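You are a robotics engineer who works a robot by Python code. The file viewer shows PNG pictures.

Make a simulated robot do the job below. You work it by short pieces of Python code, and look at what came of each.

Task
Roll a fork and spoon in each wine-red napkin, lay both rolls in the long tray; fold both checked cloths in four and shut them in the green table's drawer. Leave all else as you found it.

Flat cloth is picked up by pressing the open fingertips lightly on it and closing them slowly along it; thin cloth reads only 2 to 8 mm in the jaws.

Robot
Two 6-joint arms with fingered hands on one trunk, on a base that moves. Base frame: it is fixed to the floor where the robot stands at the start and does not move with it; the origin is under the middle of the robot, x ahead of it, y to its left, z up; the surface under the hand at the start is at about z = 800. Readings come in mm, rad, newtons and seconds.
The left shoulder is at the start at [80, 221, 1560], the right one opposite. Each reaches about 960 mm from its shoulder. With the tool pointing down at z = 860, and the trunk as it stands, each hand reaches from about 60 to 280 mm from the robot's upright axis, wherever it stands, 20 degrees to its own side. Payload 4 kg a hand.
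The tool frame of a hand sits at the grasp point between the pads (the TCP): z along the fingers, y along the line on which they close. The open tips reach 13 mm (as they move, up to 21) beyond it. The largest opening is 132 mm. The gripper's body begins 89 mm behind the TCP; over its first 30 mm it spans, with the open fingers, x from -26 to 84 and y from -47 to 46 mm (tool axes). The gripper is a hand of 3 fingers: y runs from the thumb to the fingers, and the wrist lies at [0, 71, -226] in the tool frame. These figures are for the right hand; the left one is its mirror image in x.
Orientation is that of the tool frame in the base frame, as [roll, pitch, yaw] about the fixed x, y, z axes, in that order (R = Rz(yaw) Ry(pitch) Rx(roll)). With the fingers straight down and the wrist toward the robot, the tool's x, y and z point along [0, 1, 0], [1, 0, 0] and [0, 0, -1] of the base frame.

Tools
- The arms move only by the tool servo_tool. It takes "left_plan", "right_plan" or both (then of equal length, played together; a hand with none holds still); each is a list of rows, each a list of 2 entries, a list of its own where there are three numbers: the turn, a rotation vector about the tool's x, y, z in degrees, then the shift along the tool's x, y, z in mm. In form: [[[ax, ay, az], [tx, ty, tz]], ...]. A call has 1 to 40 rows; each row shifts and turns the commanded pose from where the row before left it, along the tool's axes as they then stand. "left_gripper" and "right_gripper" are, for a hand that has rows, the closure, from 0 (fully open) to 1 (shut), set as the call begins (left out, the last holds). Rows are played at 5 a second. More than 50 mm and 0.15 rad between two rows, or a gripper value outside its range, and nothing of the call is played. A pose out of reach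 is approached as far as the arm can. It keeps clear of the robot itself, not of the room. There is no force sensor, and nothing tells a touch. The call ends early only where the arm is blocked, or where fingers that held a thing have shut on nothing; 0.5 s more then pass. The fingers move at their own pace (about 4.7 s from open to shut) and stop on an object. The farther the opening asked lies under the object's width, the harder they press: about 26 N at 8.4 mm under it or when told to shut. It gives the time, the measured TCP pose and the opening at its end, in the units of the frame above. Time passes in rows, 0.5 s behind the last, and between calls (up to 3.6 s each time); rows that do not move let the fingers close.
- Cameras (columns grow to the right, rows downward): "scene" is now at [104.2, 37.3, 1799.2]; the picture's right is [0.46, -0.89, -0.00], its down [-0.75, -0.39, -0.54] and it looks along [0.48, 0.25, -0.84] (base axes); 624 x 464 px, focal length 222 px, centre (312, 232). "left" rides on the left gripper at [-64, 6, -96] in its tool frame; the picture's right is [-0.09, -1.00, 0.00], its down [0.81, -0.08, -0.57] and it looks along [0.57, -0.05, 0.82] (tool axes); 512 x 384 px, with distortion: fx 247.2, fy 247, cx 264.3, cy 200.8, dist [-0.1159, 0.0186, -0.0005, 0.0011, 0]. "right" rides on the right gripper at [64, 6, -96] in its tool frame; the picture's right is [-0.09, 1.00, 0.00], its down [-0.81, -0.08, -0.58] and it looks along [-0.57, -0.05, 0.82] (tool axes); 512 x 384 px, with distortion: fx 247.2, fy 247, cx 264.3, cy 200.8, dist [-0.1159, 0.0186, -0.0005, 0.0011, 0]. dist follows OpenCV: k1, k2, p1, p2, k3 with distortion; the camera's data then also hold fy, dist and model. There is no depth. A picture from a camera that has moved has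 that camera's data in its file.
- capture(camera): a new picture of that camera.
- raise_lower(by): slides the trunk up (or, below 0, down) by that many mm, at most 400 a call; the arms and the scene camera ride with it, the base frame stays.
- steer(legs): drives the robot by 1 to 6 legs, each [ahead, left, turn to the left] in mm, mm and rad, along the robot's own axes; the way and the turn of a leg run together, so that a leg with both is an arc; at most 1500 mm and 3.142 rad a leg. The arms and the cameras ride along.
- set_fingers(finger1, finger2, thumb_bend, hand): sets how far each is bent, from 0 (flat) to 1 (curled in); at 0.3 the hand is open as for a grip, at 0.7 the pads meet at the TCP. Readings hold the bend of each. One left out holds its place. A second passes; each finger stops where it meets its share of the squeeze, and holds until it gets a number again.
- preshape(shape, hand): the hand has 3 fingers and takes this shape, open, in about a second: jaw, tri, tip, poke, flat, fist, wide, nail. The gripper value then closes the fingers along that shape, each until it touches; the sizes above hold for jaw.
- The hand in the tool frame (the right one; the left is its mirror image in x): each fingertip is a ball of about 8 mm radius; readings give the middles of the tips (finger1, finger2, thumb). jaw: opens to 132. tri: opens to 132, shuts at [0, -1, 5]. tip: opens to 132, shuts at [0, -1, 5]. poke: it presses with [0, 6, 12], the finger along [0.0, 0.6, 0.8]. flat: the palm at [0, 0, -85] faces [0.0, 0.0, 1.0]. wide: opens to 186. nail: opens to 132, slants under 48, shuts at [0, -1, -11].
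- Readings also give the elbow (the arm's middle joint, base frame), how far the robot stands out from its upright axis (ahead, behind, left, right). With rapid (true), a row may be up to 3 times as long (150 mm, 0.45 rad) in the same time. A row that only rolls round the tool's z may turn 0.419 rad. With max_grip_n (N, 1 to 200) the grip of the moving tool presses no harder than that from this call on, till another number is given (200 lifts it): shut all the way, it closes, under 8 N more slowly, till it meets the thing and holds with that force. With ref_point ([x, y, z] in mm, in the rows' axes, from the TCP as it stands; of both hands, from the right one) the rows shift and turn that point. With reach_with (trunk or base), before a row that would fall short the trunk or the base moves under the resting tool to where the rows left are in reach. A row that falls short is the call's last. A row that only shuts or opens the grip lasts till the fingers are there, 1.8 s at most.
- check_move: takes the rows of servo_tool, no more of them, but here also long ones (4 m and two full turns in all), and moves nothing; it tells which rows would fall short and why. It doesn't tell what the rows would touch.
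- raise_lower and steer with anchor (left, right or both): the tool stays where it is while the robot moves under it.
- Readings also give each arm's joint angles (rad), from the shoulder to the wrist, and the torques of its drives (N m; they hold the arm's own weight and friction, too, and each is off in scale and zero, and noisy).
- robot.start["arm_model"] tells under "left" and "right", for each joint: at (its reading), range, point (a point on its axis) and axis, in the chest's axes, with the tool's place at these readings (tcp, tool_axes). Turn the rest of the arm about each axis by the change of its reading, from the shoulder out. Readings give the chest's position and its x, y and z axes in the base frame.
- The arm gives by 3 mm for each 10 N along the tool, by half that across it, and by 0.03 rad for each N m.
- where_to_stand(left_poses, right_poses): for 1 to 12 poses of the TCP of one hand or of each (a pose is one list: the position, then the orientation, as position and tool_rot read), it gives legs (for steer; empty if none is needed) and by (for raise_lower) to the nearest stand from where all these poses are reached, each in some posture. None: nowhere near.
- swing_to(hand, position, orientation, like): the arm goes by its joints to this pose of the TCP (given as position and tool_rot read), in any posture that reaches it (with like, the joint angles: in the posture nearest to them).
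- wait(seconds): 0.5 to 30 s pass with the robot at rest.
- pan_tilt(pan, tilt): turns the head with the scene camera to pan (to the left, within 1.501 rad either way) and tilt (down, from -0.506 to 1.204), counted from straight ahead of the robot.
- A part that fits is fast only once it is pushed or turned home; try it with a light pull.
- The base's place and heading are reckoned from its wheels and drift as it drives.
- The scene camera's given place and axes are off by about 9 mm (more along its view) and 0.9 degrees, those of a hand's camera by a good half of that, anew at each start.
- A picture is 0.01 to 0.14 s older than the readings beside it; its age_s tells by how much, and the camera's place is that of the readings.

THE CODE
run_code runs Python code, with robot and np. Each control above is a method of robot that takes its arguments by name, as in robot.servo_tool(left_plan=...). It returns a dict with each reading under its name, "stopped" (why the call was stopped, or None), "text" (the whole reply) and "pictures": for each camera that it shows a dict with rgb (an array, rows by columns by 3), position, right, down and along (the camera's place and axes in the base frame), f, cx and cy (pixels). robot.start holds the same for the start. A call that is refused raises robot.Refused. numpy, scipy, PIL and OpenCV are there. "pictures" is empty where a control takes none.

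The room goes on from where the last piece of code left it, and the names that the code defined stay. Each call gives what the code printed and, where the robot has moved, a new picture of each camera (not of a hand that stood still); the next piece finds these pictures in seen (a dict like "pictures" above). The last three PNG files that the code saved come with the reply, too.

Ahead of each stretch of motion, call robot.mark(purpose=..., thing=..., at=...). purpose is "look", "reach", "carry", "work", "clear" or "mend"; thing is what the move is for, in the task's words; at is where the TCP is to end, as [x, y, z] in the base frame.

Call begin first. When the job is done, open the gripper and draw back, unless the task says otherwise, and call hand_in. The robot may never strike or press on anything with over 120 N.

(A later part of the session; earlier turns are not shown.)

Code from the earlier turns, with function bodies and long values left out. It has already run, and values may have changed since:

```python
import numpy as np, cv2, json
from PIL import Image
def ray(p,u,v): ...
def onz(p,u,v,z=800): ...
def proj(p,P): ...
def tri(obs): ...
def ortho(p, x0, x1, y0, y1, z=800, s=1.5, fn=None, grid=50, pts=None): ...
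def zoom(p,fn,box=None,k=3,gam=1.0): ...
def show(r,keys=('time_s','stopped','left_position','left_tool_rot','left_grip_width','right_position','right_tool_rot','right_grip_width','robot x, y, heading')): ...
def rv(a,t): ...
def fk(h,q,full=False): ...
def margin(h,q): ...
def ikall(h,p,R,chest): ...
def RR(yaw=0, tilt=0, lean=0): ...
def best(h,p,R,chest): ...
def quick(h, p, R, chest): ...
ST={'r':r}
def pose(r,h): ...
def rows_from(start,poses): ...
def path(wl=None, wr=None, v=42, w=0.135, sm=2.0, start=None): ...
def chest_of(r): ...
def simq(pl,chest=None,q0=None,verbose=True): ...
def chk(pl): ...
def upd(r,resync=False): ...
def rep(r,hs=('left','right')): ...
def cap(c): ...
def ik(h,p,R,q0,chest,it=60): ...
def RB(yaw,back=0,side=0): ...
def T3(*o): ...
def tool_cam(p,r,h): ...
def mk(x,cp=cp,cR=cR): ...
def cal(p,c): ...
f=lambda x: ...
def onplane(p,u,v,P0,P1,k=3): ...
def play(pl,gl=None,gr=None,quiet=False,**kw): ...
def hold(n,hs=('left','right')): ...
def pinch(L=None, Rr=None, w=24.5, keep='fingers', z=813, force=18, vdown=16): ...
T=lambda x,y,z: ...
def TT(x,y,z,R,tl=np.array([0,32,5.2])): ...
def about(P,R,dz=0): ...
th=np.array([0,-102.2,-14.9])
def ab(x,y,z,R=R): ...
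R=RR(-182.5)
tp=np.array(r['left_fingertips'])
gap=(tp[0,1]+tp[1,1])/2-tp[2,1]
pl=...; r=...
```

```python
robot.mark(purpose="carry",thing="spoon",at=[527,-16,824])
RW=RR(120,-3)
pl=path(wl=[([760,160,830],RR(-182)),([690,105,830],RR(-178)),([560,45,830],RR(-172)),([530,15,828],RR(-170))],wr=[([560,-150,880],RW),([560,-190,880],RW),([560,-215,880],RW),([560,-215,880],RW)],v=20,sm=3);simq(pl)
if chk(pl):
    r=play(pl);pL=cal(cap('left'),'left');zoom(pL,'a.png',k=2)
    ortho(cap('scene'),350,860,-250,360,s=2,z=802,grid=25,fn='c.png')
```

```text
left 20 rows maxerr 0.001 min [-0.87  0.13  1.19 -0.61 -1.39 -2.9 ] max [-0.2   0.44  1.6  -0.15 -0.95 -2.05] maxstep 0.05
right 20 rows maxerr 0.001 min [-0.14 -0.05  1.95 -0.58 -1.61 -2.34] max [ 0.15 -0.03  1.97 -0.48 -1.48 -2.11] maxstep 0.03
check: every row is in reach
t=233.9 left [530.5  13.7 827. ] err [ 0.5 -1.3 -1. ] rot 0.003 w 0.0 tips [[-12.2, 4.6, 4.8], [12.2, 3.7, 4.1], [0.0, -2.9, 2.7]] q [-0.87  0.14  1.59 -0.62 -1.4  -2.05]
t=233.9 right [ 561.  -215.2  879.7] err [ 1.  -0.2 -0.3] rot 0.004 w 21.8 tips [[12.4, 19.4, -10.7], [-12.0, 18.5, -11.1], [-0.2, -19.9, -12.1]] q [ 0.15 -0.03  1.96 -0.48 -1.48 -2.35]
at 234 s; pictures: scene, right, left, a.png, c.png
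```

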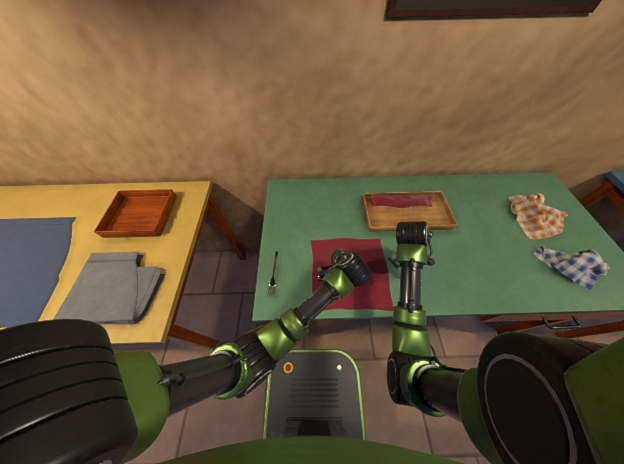

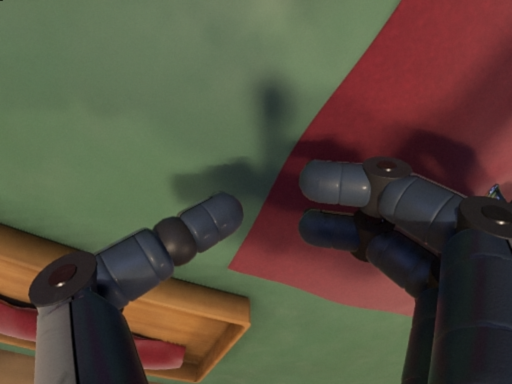

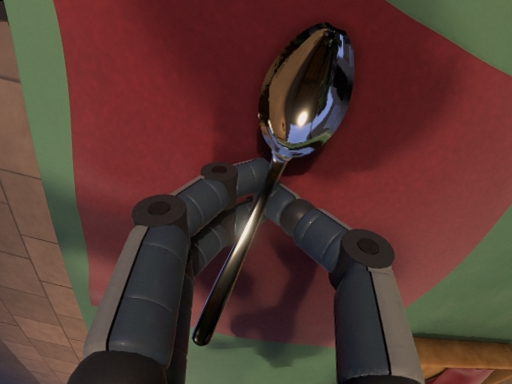

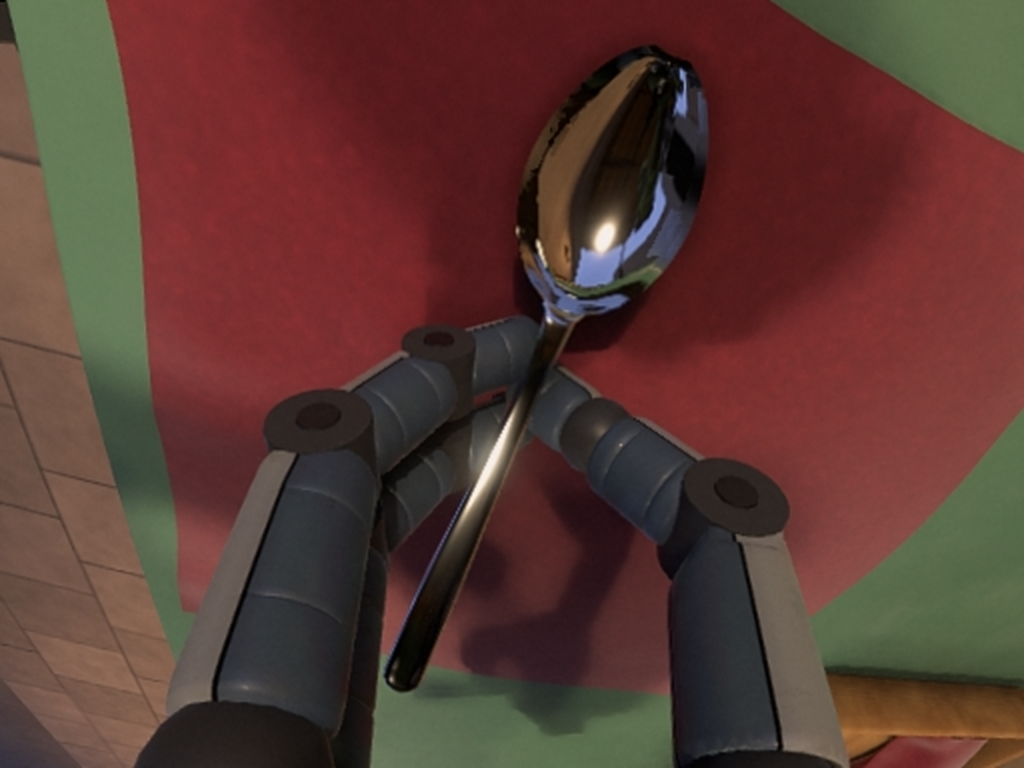

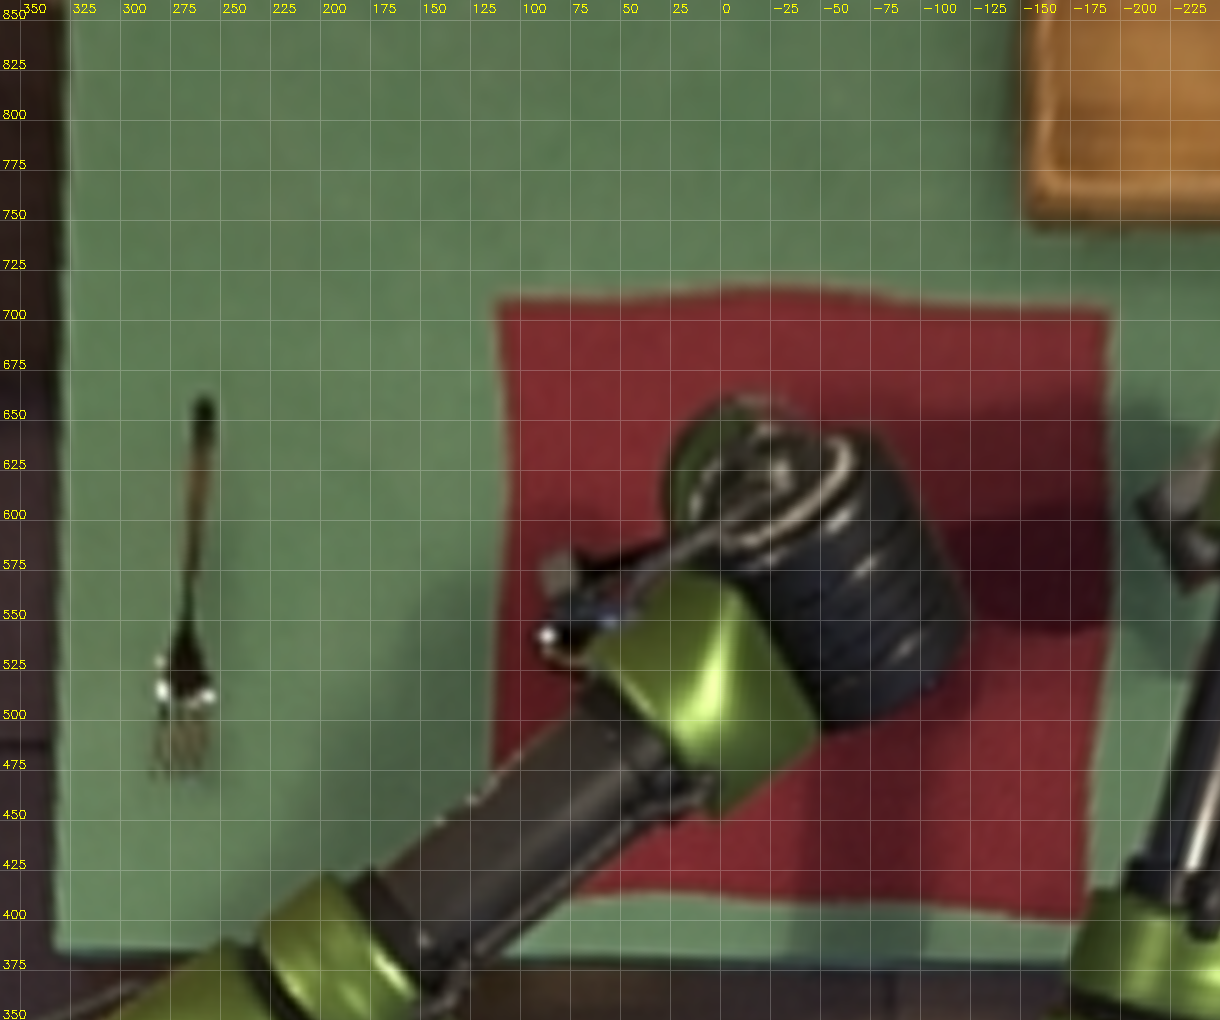

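```python
o2=lambda p,u,v,z:onz(p,(u-.5)/2,(v-.5)/2,z)
tip=o2(pL,668,52,815);neck=o2(pL,560,315,829)
print(tip,neck,np.linalg.norm(tip-neck))
for z in(825,835,845): e=o2(pL,400,688,z);print(e,np.linalg.norm(e-neck),np.degrees(np.arctan2(tip[0]-e[0],tip[1]-e[1])))
print('near edge',o2(pL,122,30,802),o2(pL,140,250,802),o2(pL,155,430,802),o2(pL,181,610,802),'left edge',o2(pL,800,20,802),o2(pL,1000,140,802))
```

```text
[538.58  93.23 815.  ] [532.08  38.43 829.  ] 56.92707895026361
[ 516.14 -163.99  825.  ] 203.08597056774283 4.98474269089301
[ 515.93 -140.49  835.  ] 179.74601805930826 5.535790416772707
[ 515.71 -116.99  845.  ] 157.09278903764096 6.208650378861838
near edge [419.37  71.33 802.  ] [417.55  17.15 802.  ] [411.13 -51.03 802.  ] [ 399.03 -175.37  802.  ] left edge [566.94 109.62 802.  ] [630.23 105.12 802.  ]
at 234 s; pictures: none, as the robot has not moved
```

```python
R=RR(-166.5)
r=play(path(wl=[([526,-12,824],R),([526,-18,815.5],R,6)],v=12,sm=1))
robot.mark(purpose="clear",thing="spoon",at=[526,-18,865])
r=play(hold(3,['left']),gl=0.8)
p0=cal(cap('left'),'left');ortho(p0,400,620,-200,130,s=3,z=810,grid=25,fn='a.png')
robot.mark(purpose="reach",thing="fork",at=[575,262,832])
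pl=path(wl=[([526,-18,868],R),([520,200,900],RR(-155)),([480,470,900],RR(-125)),([480,500,900],RR(-125))],
        wr=[([560,-215,880],RW),([575,-130,875],RR(112,-3)),([580,130,860],RB(92,4)),([577,262,832],RR(85))],v=40,sm=2);simq(pl)
print(ik('right',[577,262,797],RR(85),ST['r']['right_joint angles'],chest_of(ST['r'])))
if chk(pl):
    r=play(pl,gl=0.745)
    pR=cal(cap('right'),'right');zoom(pR,'b.png',k=2);ortho(pR,460,680,220,310,s=5,z=806,grid=10,fn='c.png')
```

```text
t=235.6 left [526.4 -18.6 814.1] err [ 0.4 -0.6 -1.4] rot 0.007 w 0.0 tips [[-12.2, 4.6, 4.8], [12.2, 3.7, 4.1], [0.0, -2.9, 2.7]] q [-0.93  0.22  1.45 -0.65 -1.42 -1.93]
t=237.4 left [526.5 -18.6 814. ] err [ 0.5 -0.6 -1.5] rot 0.007 w 24.0 tips [[-12.0, 17.0, 3.7], [12.2, 17.7, 4.0], [0.4, -16.8, 2.3]] q [-0.93  0.22  1.45 -0.65 -1.42 -1.93]
left 20 rows maxerr 0.001 min [-0.92 -0.32  1.48 -0.64 -1.58 -2.59] max [ 0.41  0.22  2.26 -0.37 -1.36 -1.95] maxstep 0.14
right 20 rows maxerr 0.096 min [-0.85 -0.03  0.83 -0.71 -2.01 -2.34] max [ 0.15  0.65  1.95 -0.46 -1.48 -0.76] maxstep 0.18
(array([-0.85,  0.7 ,  0.  ,  0.63, -0.43, -1.88, -0.69]), np.float64(0.0003852819631949814))
check: right hand would fall short: row 15, 16, 17, 18, 19 (row 15: joint 5 at its end (1 is at the shoulder); short by 32.0 mm and 0.052 rad; the last pose is in reach with the trunk moved by 50.0 mm; with reach_with the robot looks for a place from which the rows are in reach)
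left fingertips at the last pose, as now bent (base frame): [[461.0, 492.0, 896.0], [481.0, 478.0, 896.0], [490.0, 513.0, 898.0]]
right fingertips at the last pose, as now bent (base frame): [[567.0, 281.0, 843.0], [591.0, 279.0, 843.0], [576.0, 241.0, 844.0]]
at 237 s; pictures: scene, left, a.png
```

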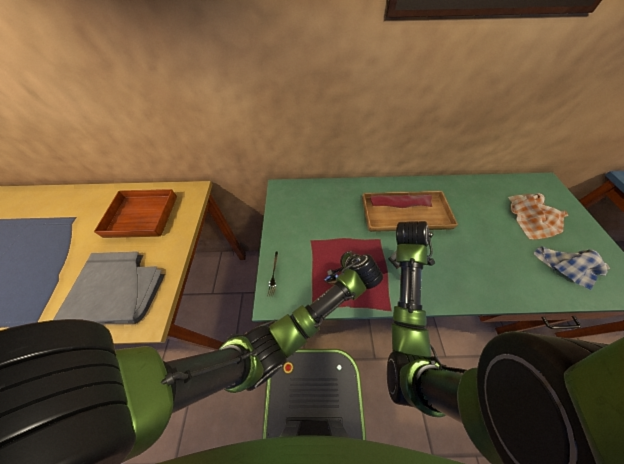

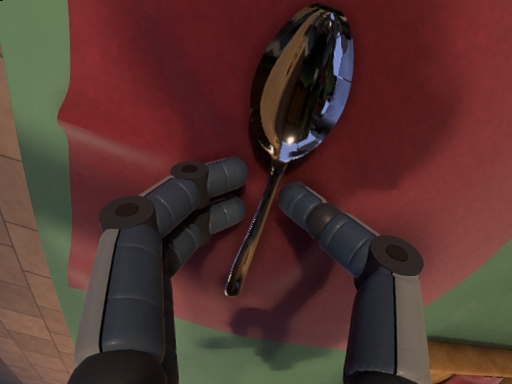

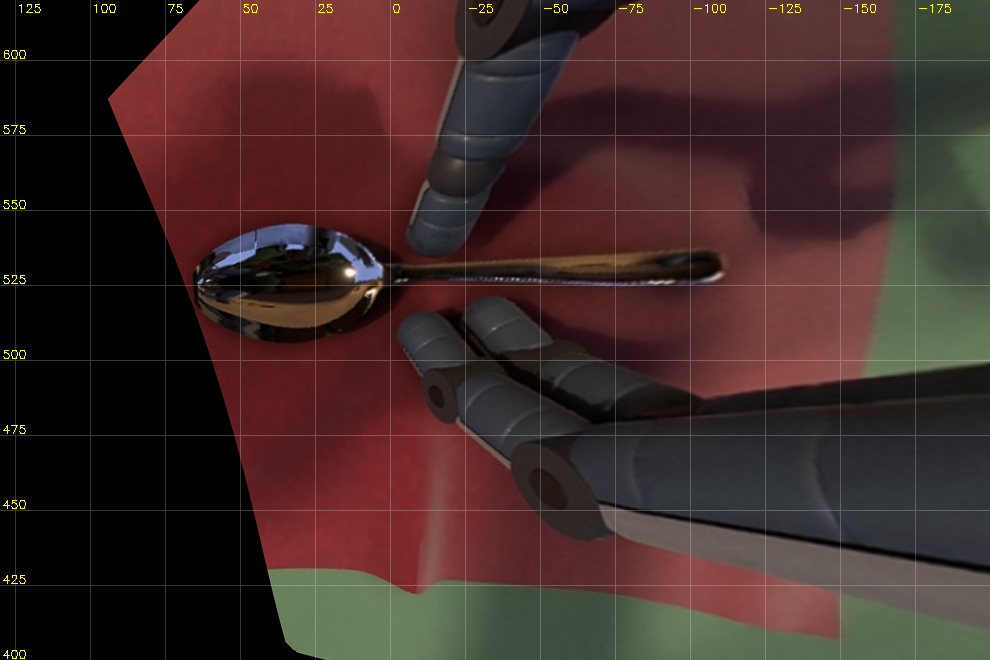

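```python
pl=path(wl=[([526,-18,868],R),([520,220,900],RR(-155)),([480,470,900],RR(-125)),([480,500,900],RR(-125))],
        wr=[([560,-215,880],RW),([580,-110,870],RB(122,4)),([590,140,850],RB(108,8,-4)),([577,262,826],RB(86,2,-3))],v=40,sm=2);simq(pl)
if chk(pl):
    r=play(pl,gl=0.745)
    pR=cal(cap('right'),'right');zoom(pR,'b.png',k=2);ortho(pR,460,680,220,310,s=5,z=806,grid=10,fn='c.png')
```

```text
left 19 rows maxerr 0.001 min [-0.92 -0.31  1.48 -0.64 -1.57 -2.59] max [ 0.41  0.22  2.26 -0.37 -1.36 -1.95] maxstep 0.14
right 19 rows maxerr 0.000 min [-0.84 -0.06  0.93 -0.72 -1.99 -2.34] max [ 0.15  0.59  1.95 -0.45 -1.48 -0.76] maxstep 0.19
check: every row is in reach
t=242.6 left [480.4 498.6 900. ] err [ 0.4 -1.4  0. ] rot 0.004 w 33.4 tips [[-12.0, 24.4, 4.9], [12.4, 24.7, 5.6], [-0.4, -25.3, 4.0]] q [ 0.41 -0.28  2.24 -0.38 -1.37 -2.59]
t=242.6 right [578.6 261.1 826.7] err [ 1.6 -0.9  0.7] rot 0.004 w 21.8 tips [[12.4, 19.4, -10.7], [-12.0, 18.5, -11.1], [-0.2, -19.9, -12.1]] q [-0.84  0.57  0.97 -0.46 -2.   -0.78]
at 243 s; pictures: scene, right, left, b.png, c.png
```

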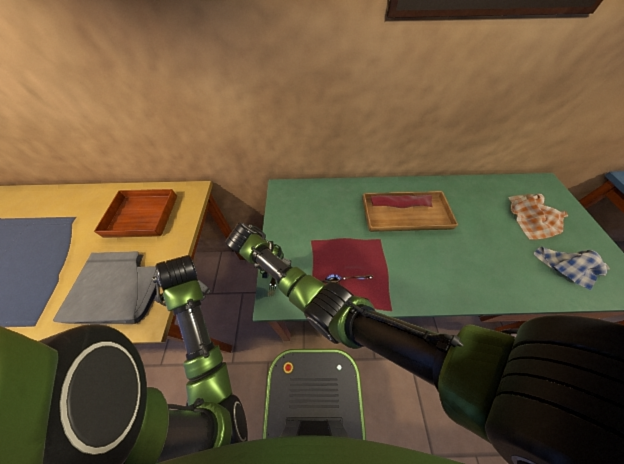

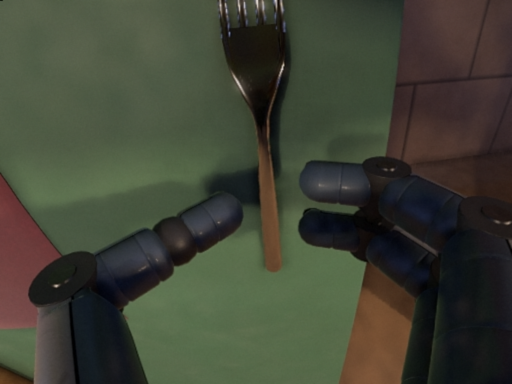

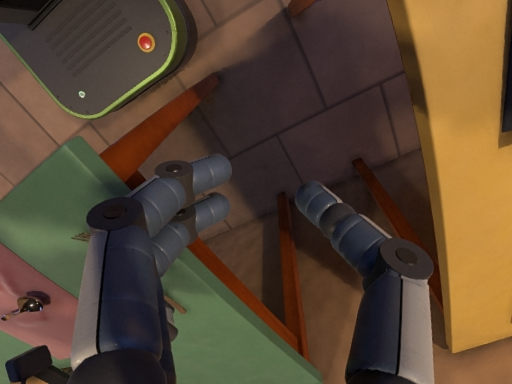

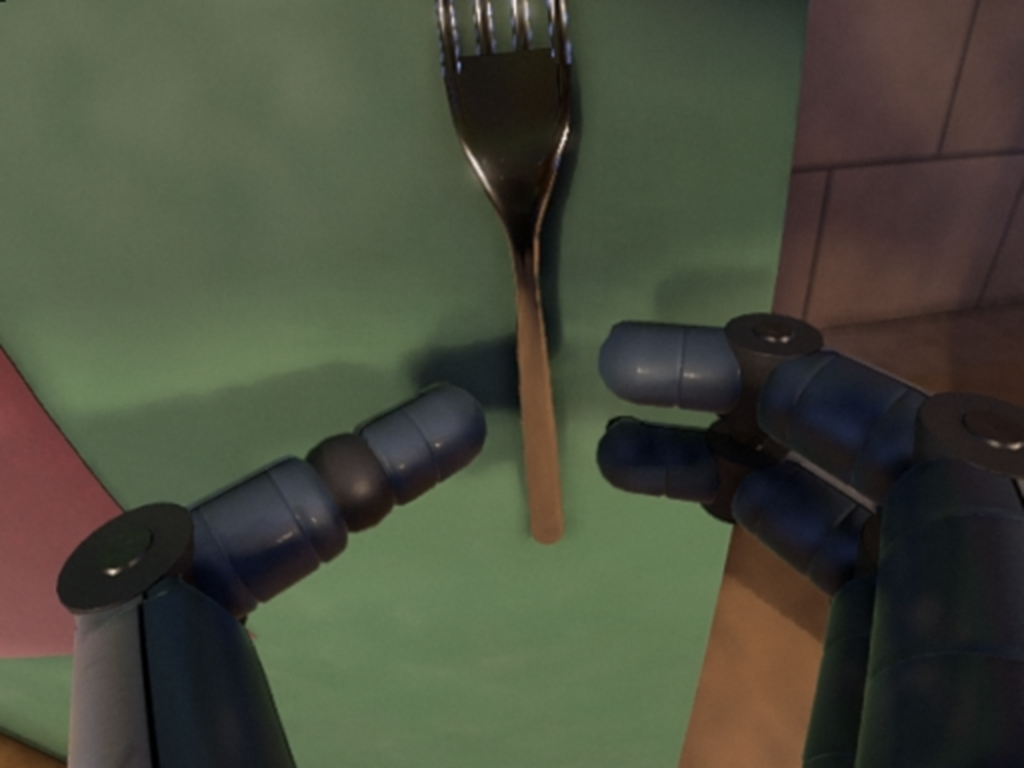

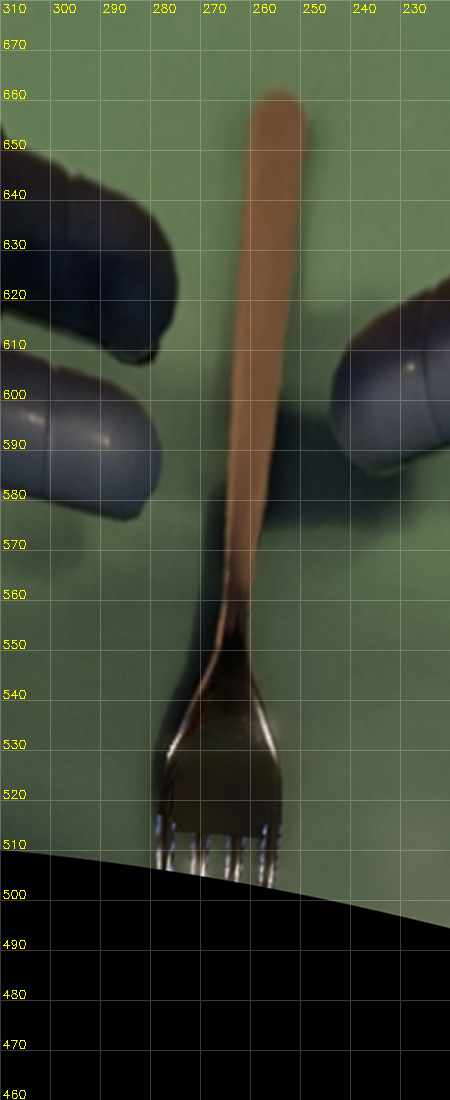

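```python
R=RR(85.5)
robot.mark(purpose="reach",thing="fork",at=[578,261,797])
r=play(path(wr=[([577,261.6,808],RB(85.5,0.5,-1)),([577,261.6,795.5],R,8)],v=14,sm=1))
r=play(hold(5,['right']),gr=1.0,max_grip_n=8)
zoom(cap('right'),'a.png',k=2)
if r['right_grip_width']>2:
    robot.mark(purpose="carry",thing="fork",at=[506,-42,808])
    r=play(path(wr=[([577,261.6,808],RB(86,0.5,-1)),([577,261,818],RB(91,1,-2))],v=8,sm=1))
    if r['right_grip_width']>2:
        pl=path(wr=[([560,220,834],RB(120,2,-2)),([512,128,836],RR(184))],v=30,w=.14,sm=2);simq(pl)
        r=play(pl)
        r=upd(robot.steer(legs=[[0,-166,0]]),True);show(r)
        pR=cal(cap('right'),'right');zoom(pR,'b.png',k=2);ortho(pR,400,620,-200,130,s=3,z=808,grid=25,fn='c.png')
```

```text
t=244.0 right [578.5 260.9 797.7] err [ 1.5 -0.7  2.2] rot 0.004 w 22.4 tips [[12.4, 19.4, -10.7], [-12.0, 18.5, -11.1], [-0.2, -19.9, -12.1]] q [-0.85  0.67  0.69 -0.45 -1.91 -0.71]
t=246.2 right [578.7 260.9 797. ] err [ 1.7 -0.7  1.5] rot 0.002 w 5.1 tips [[12.2, 8.5, -10.9], [-12.3, 9.2, -11.3], [0.3, -11.2, -13.2]] q [-0.85  0.67  0.69 -0.45 -1.9  -0.71]
TEXT ['stopped in row 4 (right hand): the held thing left the tool; the commanded pose is now the measured one']
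STOPPED stopped in row 4 (right hand): the held thing left the tool; the commanded pose is now the measured one
t=247.8 right [578.  260.4 818.7] err [0. 0. 0.] rot 0.000 w 0.0 tips [[12.4, 5.1, -11.5], [-12.0, 5.2, -10.8], [0.8, -7.5, -12.5]] q [-0.85  0.58  0.93 -0.5  -1.96 -0.84]
at 248 s; pictures: scene, right, a.png
```

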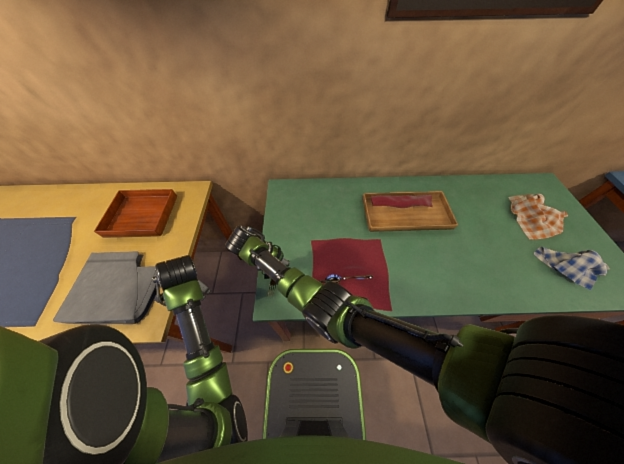

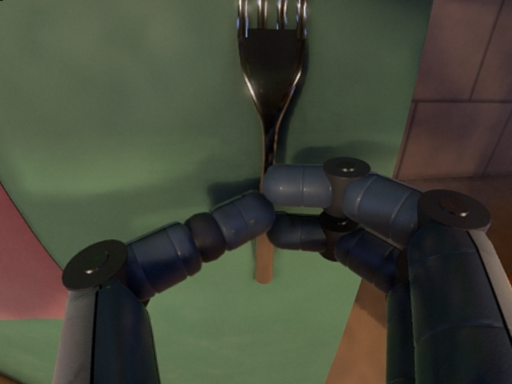

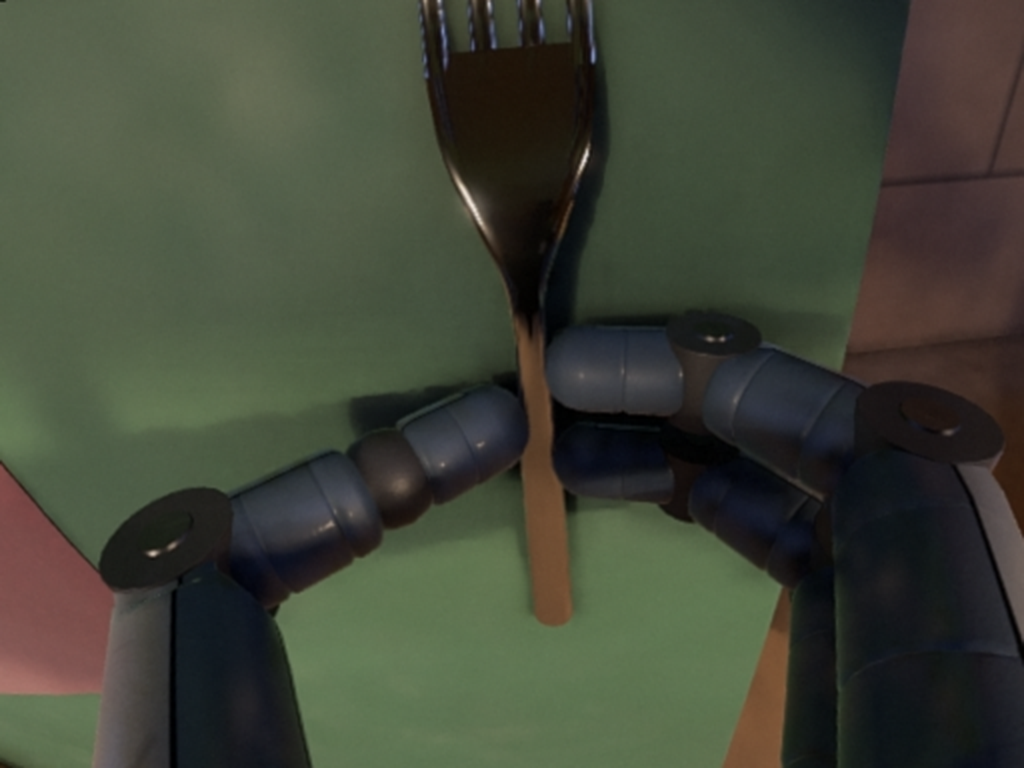

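```python
pR=cal(cap('right'),'right')
e=onz(pR,264,283,802);n_=onz(pR,270.5,127,810);rt=onz(pR,272.5,29,803);print(e,n_,rt)
d=(e-rt)[:2];d/=np.linalg.norm(d);ang=np.degrees(np.arctan2(d[1],d[0]));G=e[:2]-d*100;print(ang,G)
R=RR(90+ang);G=G+np.array([-1.5,0.7])
robot.mark(purpose="mend",thing="fork",at=[G[0],G[1],797])
r=play(path(wr=[([G[0],G[1],813],RB(90+ang,1,-1.5))],v=6,sm=1),gr=0.83)
r=play(path(wr=[([G[0],G[1],794.8],R)],v=9,sm=1))
r=play(hold(5,['right']),gr=1.0,max_grip_n=8)
zoom(cap('right'),'a.png',k=2)
```

```text
[667.25 251.75 802.  ] [549.17 263.58 810.  ] [513.68 266.99 803.  ]
-5.668344033374063 [567.73 261.63]
t=249.1 right [566.3 262.2 813.3] err [ 0.07 -0.13  0.3 ] rot 0.007 w 22.0 tips [[11.8, 19.6, -11.3], [-12.0, 18.7, -10.8], [0.0, -20.3, -11.6]] q [-0.86  0.58  0.91 -0.44 -2.   -0.72]
t=250.2 right [566.3 261.9 797.7] err [ 0.07 -0.43  2.9 ] rot 0.004 w 22.9 tips [[11.8, 19.6, -11.3], [-12.0, 18.7, -10.8], [-0.3, -20.0, -12.7]] q [-0.86  0.64  0.75 -0.43 -1.94 -0.69]
t=252.4 right [566.9 262.4 796.7] err [0.67 0.07 1.9 ] rot 0.004 w 5.3 tips [[12.5, 8.9, -11.2], [-11.7, 8.7, -10.9], [-0.4, -10.8, -13.6]] q [-0.86  0.64  0.75 -0.43 -1.94 -0.69]
at 252 s; pictures: scene, right, a.png
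```

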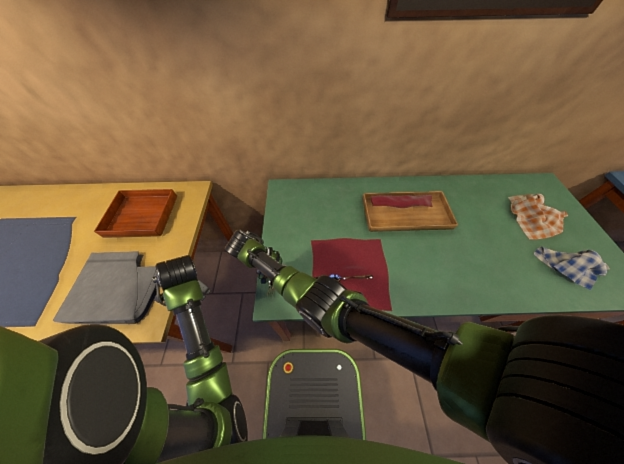

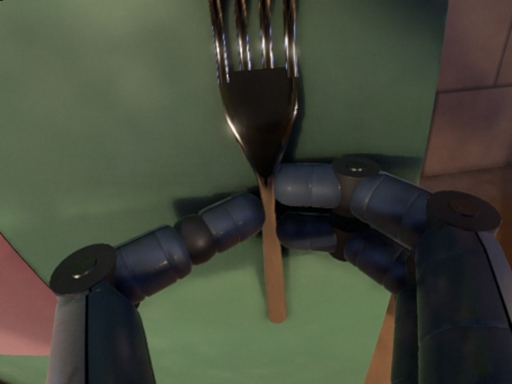

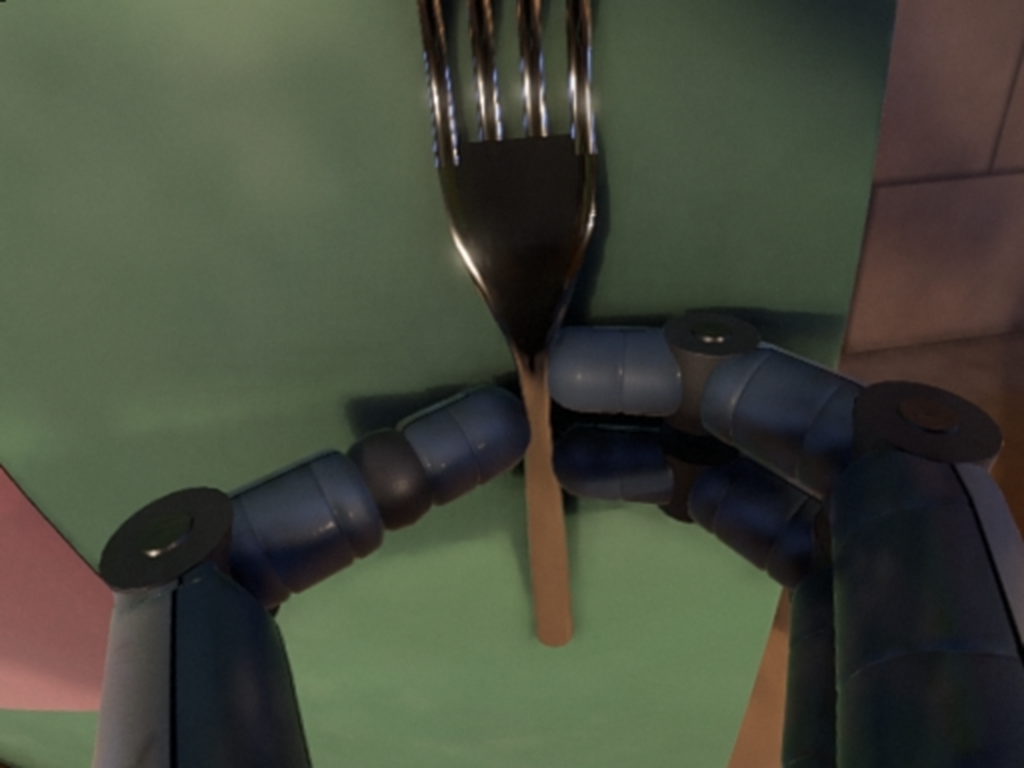

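```python
robot.mark(purpose="carry",thing="fork",at=[508,-54,807])
r=play(path(wr=[([G[0],G[1],806],R),([G[0],G[1],816],RB(86,1,-1.5))],v=7,sm=1))
zoom(cap('right'),'a.png',k=2)
if r['right_grip_width']>2:
    pl=path(wr=[([562,245,824],RB(100,3,-3)),([550,205,834],RB(130,2,-2)),([514,114,834],RR(184))],v=30,w=.14,sm=2);simq(pl)
    r=play(pl)
    if r['right_grip_width']>2:
        r=upd(robot.steer(legs=[[0,-166,0]]),True);show(r)
    pR=cal(cap('right'),'right');zoom(pR,'b.png',k=2);ortho(pR,400,620,-200,130,s=3,z=808,grid=25,fn='c.png')
```

```text
t=253.9 right [565.8 262.  815.7] err [-0.43 -0.33 -0.3 ] rot 0.002 w 4.4 tips [[12.5, 8.9, -11.2], [-11.7, 8.7, -10.9], [-0.4, -10.8, -13.6]] q [-0.86  0.57  0.92 -0.45 -2.   -0.75]
right 15 rows maxerr 0.001 min [-0.87 -0.12  0.93 -0.7  -1.98 -2.53] max [-0.69  0.57  1.89 -0.39 -1.2  -0.79] maxstep 0.15
t=257.4 right [513.9 113.4 834.3] err [-0.1 -0.6  0.3] rot 0.002 w 4.6 tips [[12.5, 8.9, -11.2], [-11.7, 8.7, -10.9], [-0.4, -10.8, -13.6]] q [-0.69 -0.12  1.9  -0.39 -1.2  -2.52]
{'time_s': 259.1, 'stopped': None, 'left_position': [473.1, 332.7, 898.8], 'left_tool_rot': [3.136, 0.002, -0.611], 'left_grip_width': 33.4, 'right_position': [506.4, -52.2, 834.3], 'right_tool_rot': [3.14, -0.004, -1.505], 'right_grip_width': 5.1, 'robot x, y, heading': [96.5, -40.7, -0.041]}
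at 259 s; pictures: scene, right, left, a.png, b.png, c.png
```

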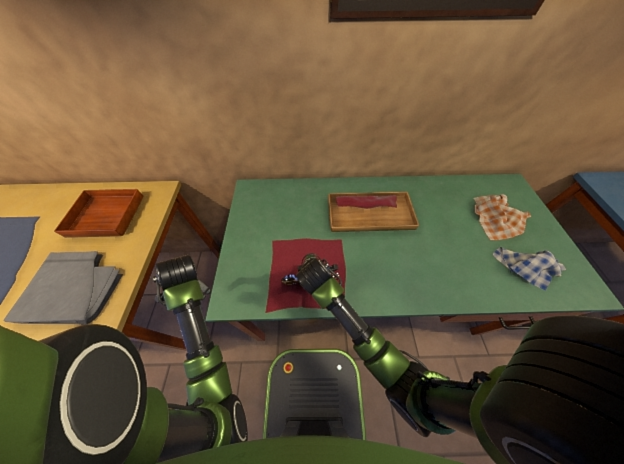

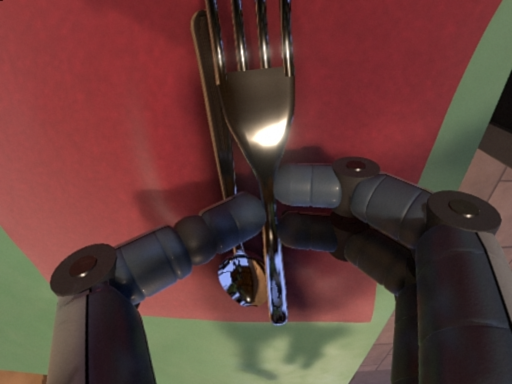

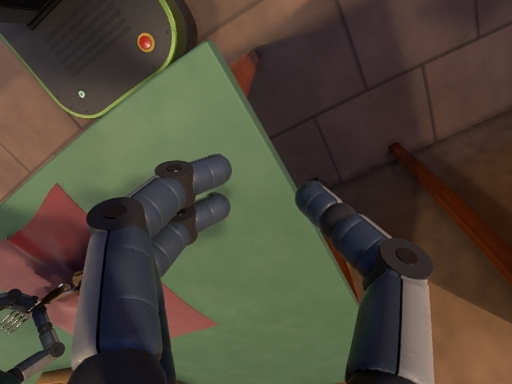

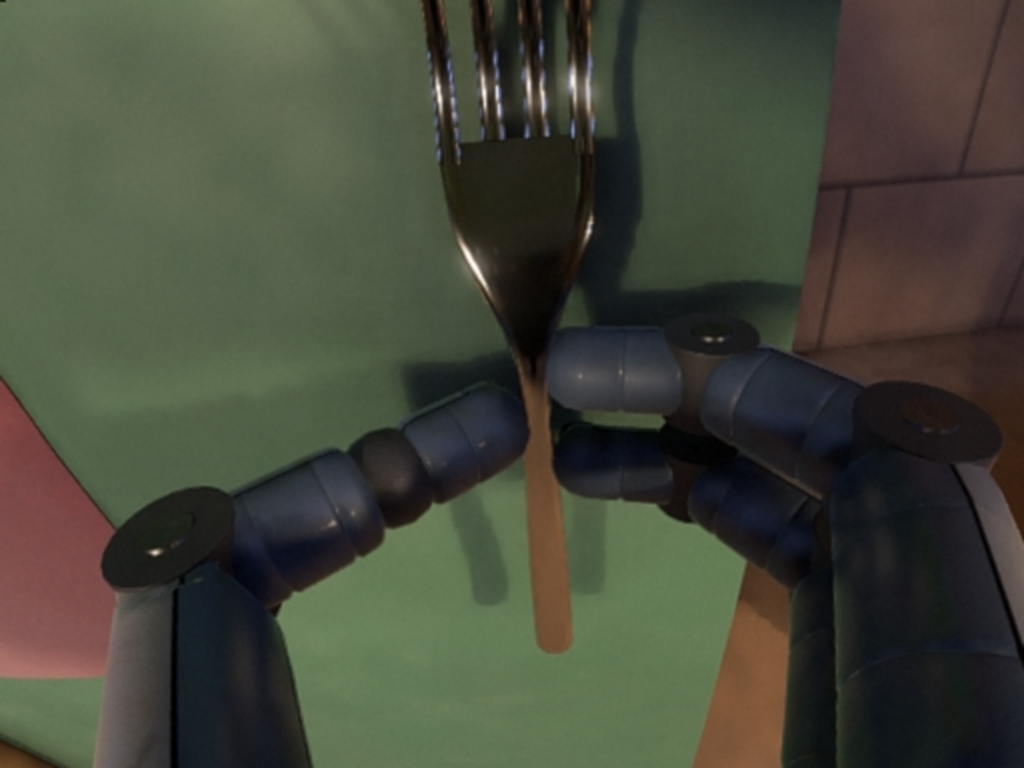

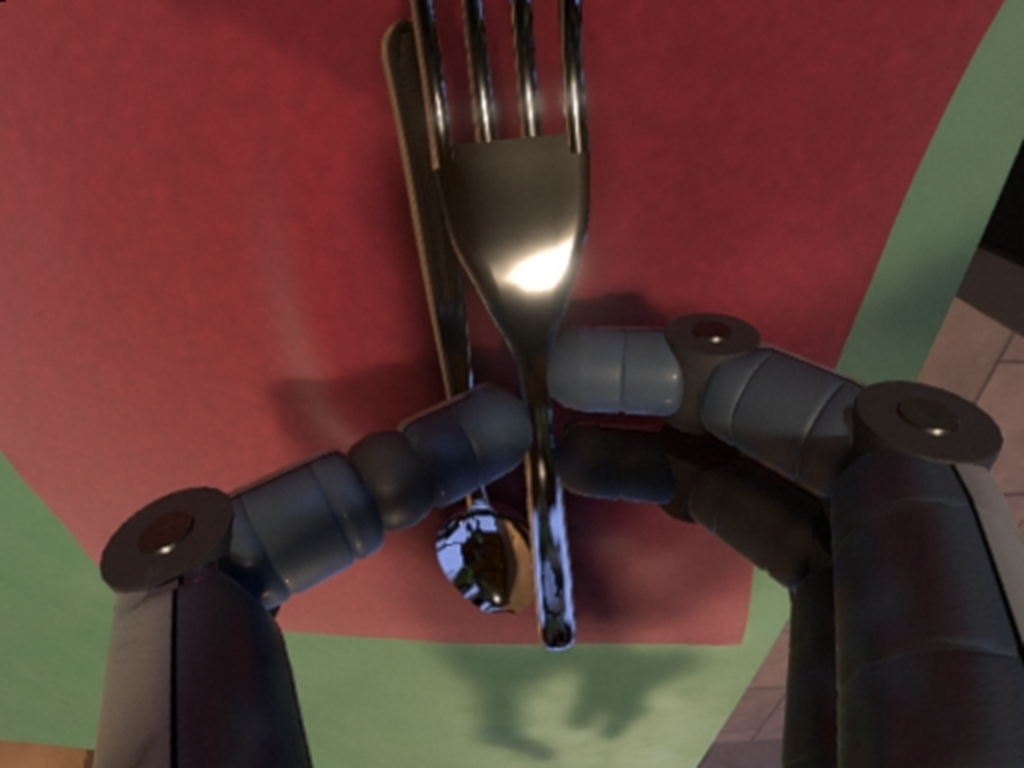

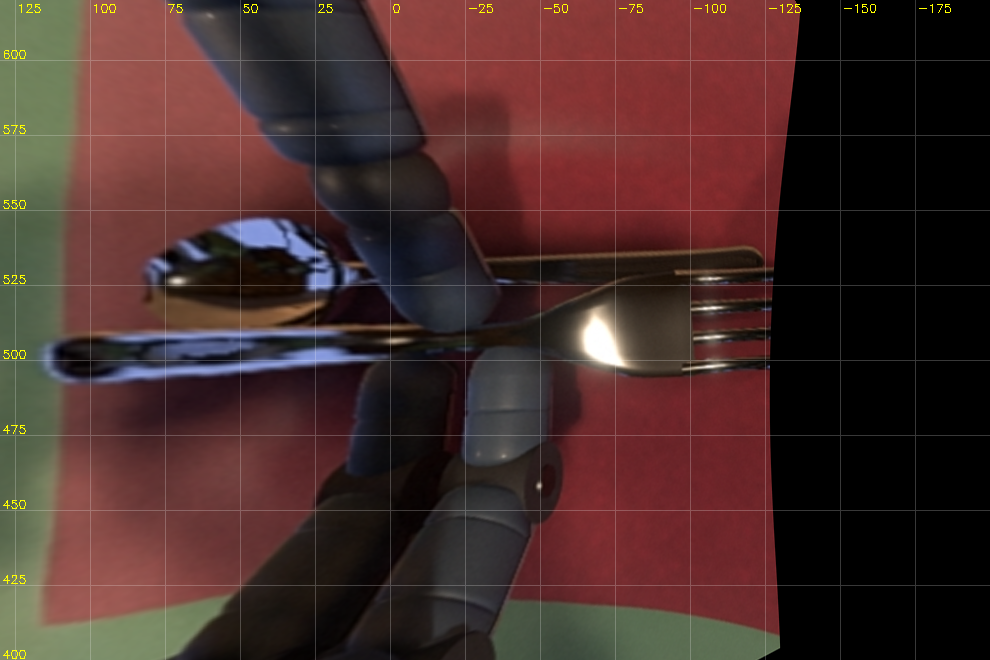

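```python
R=RR(183.5)
r=play(path(wr=[([508,-50,808],R)],v=12,sm=1))
robot.mark(purpose="clear",thing="fork",at=[500,-50,855])
r=play({'right':[(np.array([506,-50,808.5]),R),(np.array([504,-50,809]),R)]},gr=0.87)
r=play(path(wr=[([503,-50,835],R),([490,-70,857],RR(180))],v=22,sm=1))
r=upd(robot.preshape(shape='jaw',hand='right'))
robot.mark(purpose="reach",thing="second wine-red napkin",at=[430,-153,850])
pl=path(wl=[([442,95,850],RR(-177))],wr=[([430,-153,850],RR(174))],v=14);simq(pl)
if chk(pl):
    r=play(pl,gl=0.755,gr=0.755)
    pL=cal(cap('left'),'left');pR=cal(cap('right'),'right')
    Image.fromarray(np.vstack([ortho(pL,370,600,-220,160,s=3,z=802,grid=25),ortho(pR,370,600,-220,160,s=3,z=802,grid=25)])).save('a.png')
```

```text
t=260.6 right [507.9 -52.7 807.9] err [-0.1 -2.7 -0.1] rot 0.006 w 4.8 tips [[12.5, 8.9, -11.2], [-11.7, 8.7, -10.9], [0.5, -11.3, -13.0]] q [-0.7  -0.12  1.82 -0.41 -1.13 -2.48]
t=262.0 right [503.7 -52.3 809.1] err [-0.3 -2.3  0.1] rot 0.006 w 16.1 tips [[11.7, 17.1, -10.6], [-12.5, 15.9, -11.6], [0.3, -16.6, -11.5]] q [-0.7  -0.12  1.83 -0.41 -1.14 -2.48]
t=263.3 right [489.8 -71.9 857. ] err [-0.2 -1.9  0. ] rot 0.006 w 16.1 tips [[11.7, 17.1, -10.6], [-12.5, 15.9, -11.6], [0.3, -16.6, -11.5]] q [-0.69 -0.17  2.01 -0.41 -1.28 -2.49]
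left 20 rows maxerr 0.001 min [-0.38 -0.48  2.22 -0.37 -1.36 -2.64] max [ 0.41 -0.27  2.28 -0.33 -1.13 -2.6 ] maxstep 0.05
right 20 rows maxerr 0.000 min [-0.69 -0.41  2.   -0.43 -1.28 -2.48] max [-0.59 -0.16  2.18 -0.42 -1.22 -2.45] maxstep 0.01
check: every row is in reach
t=269.5 left [440.7  93.3 850.6] err [-1.3 -1.7  0.6] rot 0.008 w 31.9 tips [[-11.3, 24.4, 4.8], [11.8, 24.1, 5.0], [0.2, -24.8, 3.8]] q [-0.41 -0.48  2.23 -0.36 -1.14 -2.59]
t=269.5 right [ 429.7 -155.5  849.5] err [-0.3 -2.5 -0.5] rot 0.007 w 32.6 tips [[12.9, 25.1, 4.9], [-11.5, 24.5, 5.4], [0.0, -25.1, 4.5]] q [-0.58 -0.43  2.2  -0.42 -1.2  -2.46]
at 270 s; pictures: scene, right, left, a.png
```

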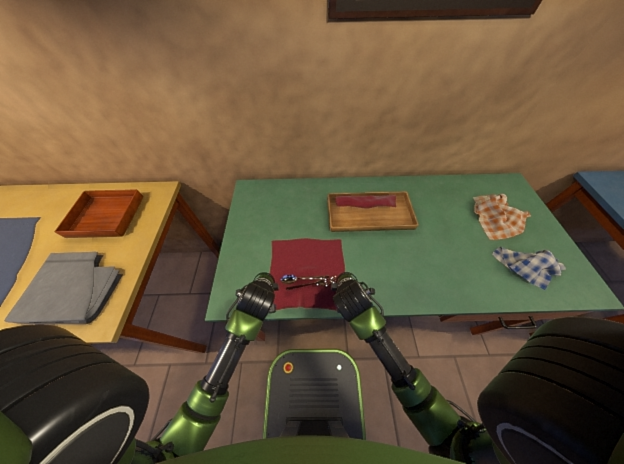

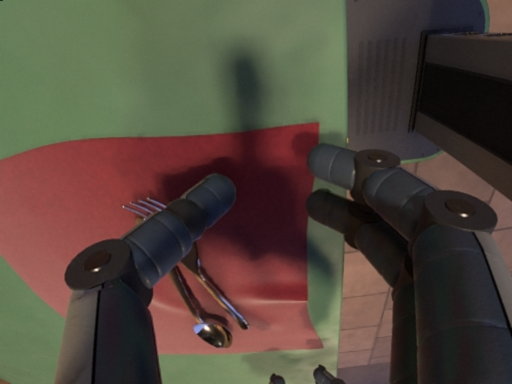

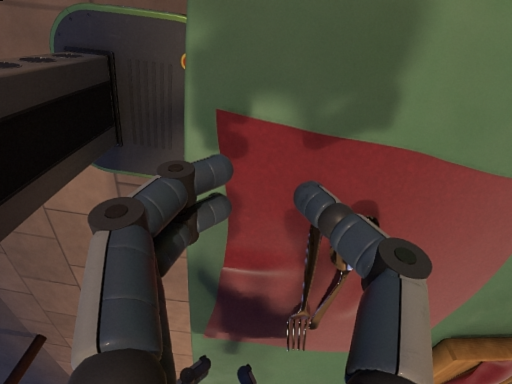

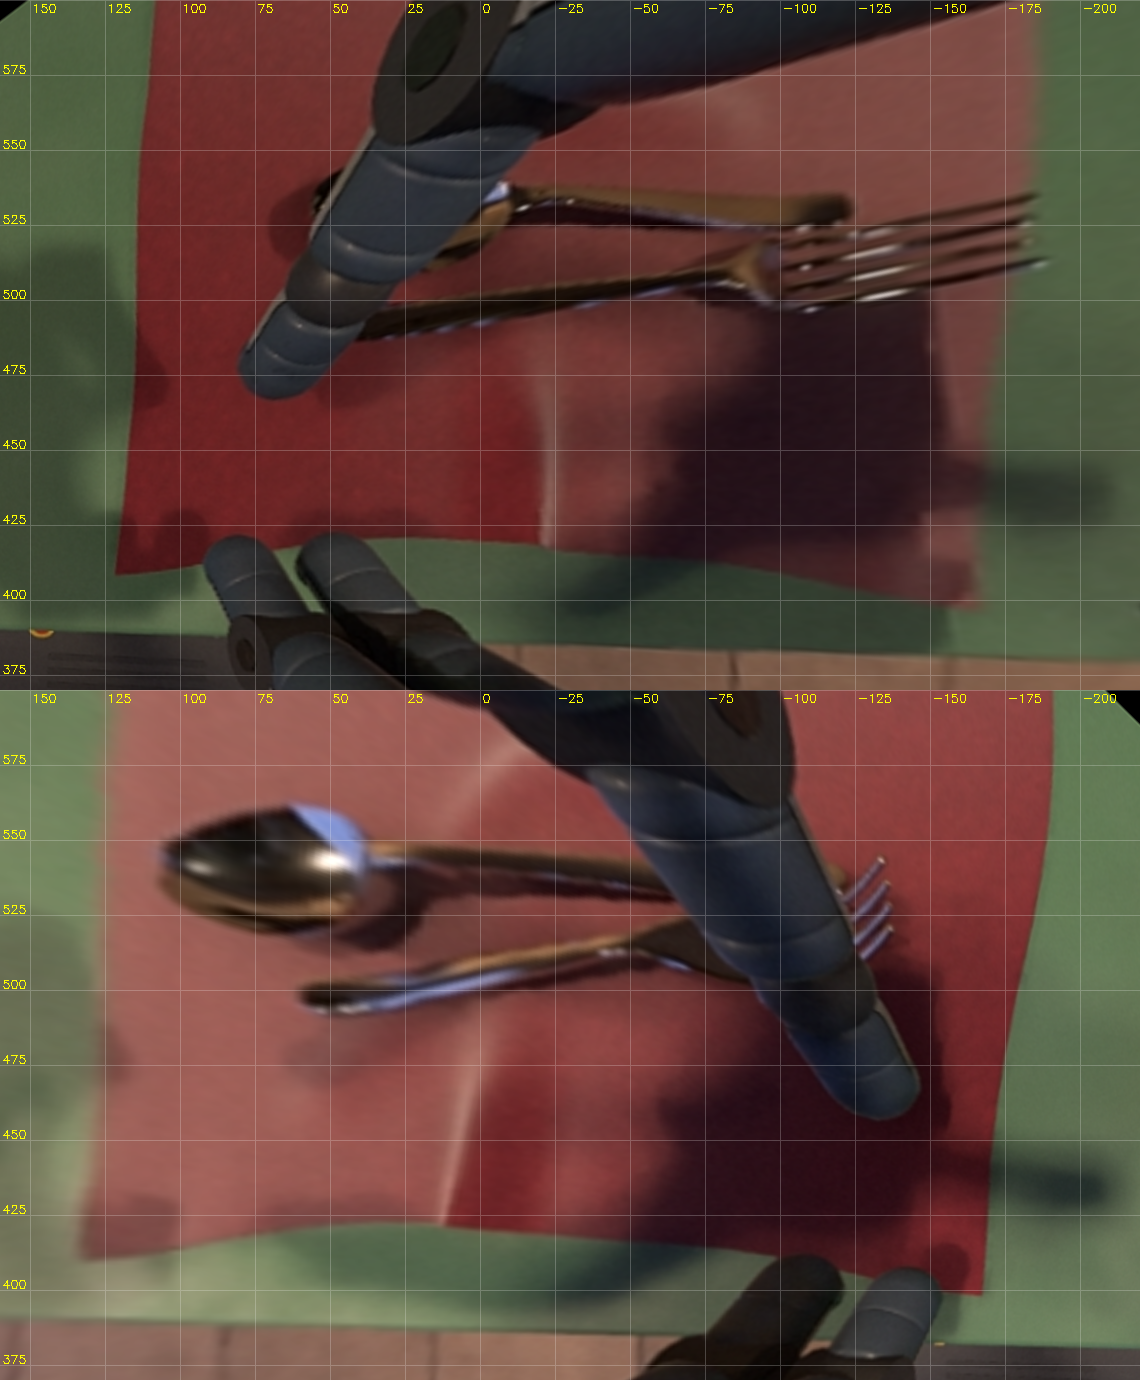

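```python
robot.mark(purpose="reach",thing="second wine-red napkin",at=[433,-140,814])
r=pinch((444,95,RR(-174)),(433,-138,RR(174)),w=32,keep='thumb',z=812.7)
zoom(cap('left'),'a.png',k=2);zoom(cap('right'),'b.png',k=2)
```

```text
t=271.1 left [443.1  93.1 814.7] err [-0.9 -1.9  2. ] rot 0.004 w 32.3 tips [[-11.3, 24.4, 4.8], [11.8, 24.1, 5.0], [0.2, -24.8, 3.8]] q [-0.41 -0.47  2.12 -0.4  -1.06 -2.49]
t=271.1 right [ 432.2 -139.9  814.6] err [-0.8 -1.9  1.9] rot 0.007 w 33.7 tips [[11.9, 24.3, 5.1], [-12.3, 22.8, 4.5], [0.0, -25.1, 4.5]] q [-0.63 -0.4   2.07 -0.46 -1.14 -2.37]
t=273.4 left [460.1  94.9 815.6] err [-0.81 -1.88  2.9 ] rot 0.005 w 0.0 tips [[-12.0, 9.2, 6.3], [12.1, 8.1, 5.8], [0.0, -7.2, 4.9]] q [-0.38 -0.43  2.1  -0.38 -1.07 -2.54]
t=273.4 right [ 450.1 -141.1  815.4] err [ 0.19 -1.32  2.7 ] rot 0.010 w 0.0 tips [[12.0, 4.9, 5.1], [-11.6, 3.5, 6.3], [0.2, -7.6, 3.8]] q [-0.59 -0.36  2.05 -0.44 -1.13 -2.41]
at 274 s; pictures: scene, right, left, a.png, b.png
```

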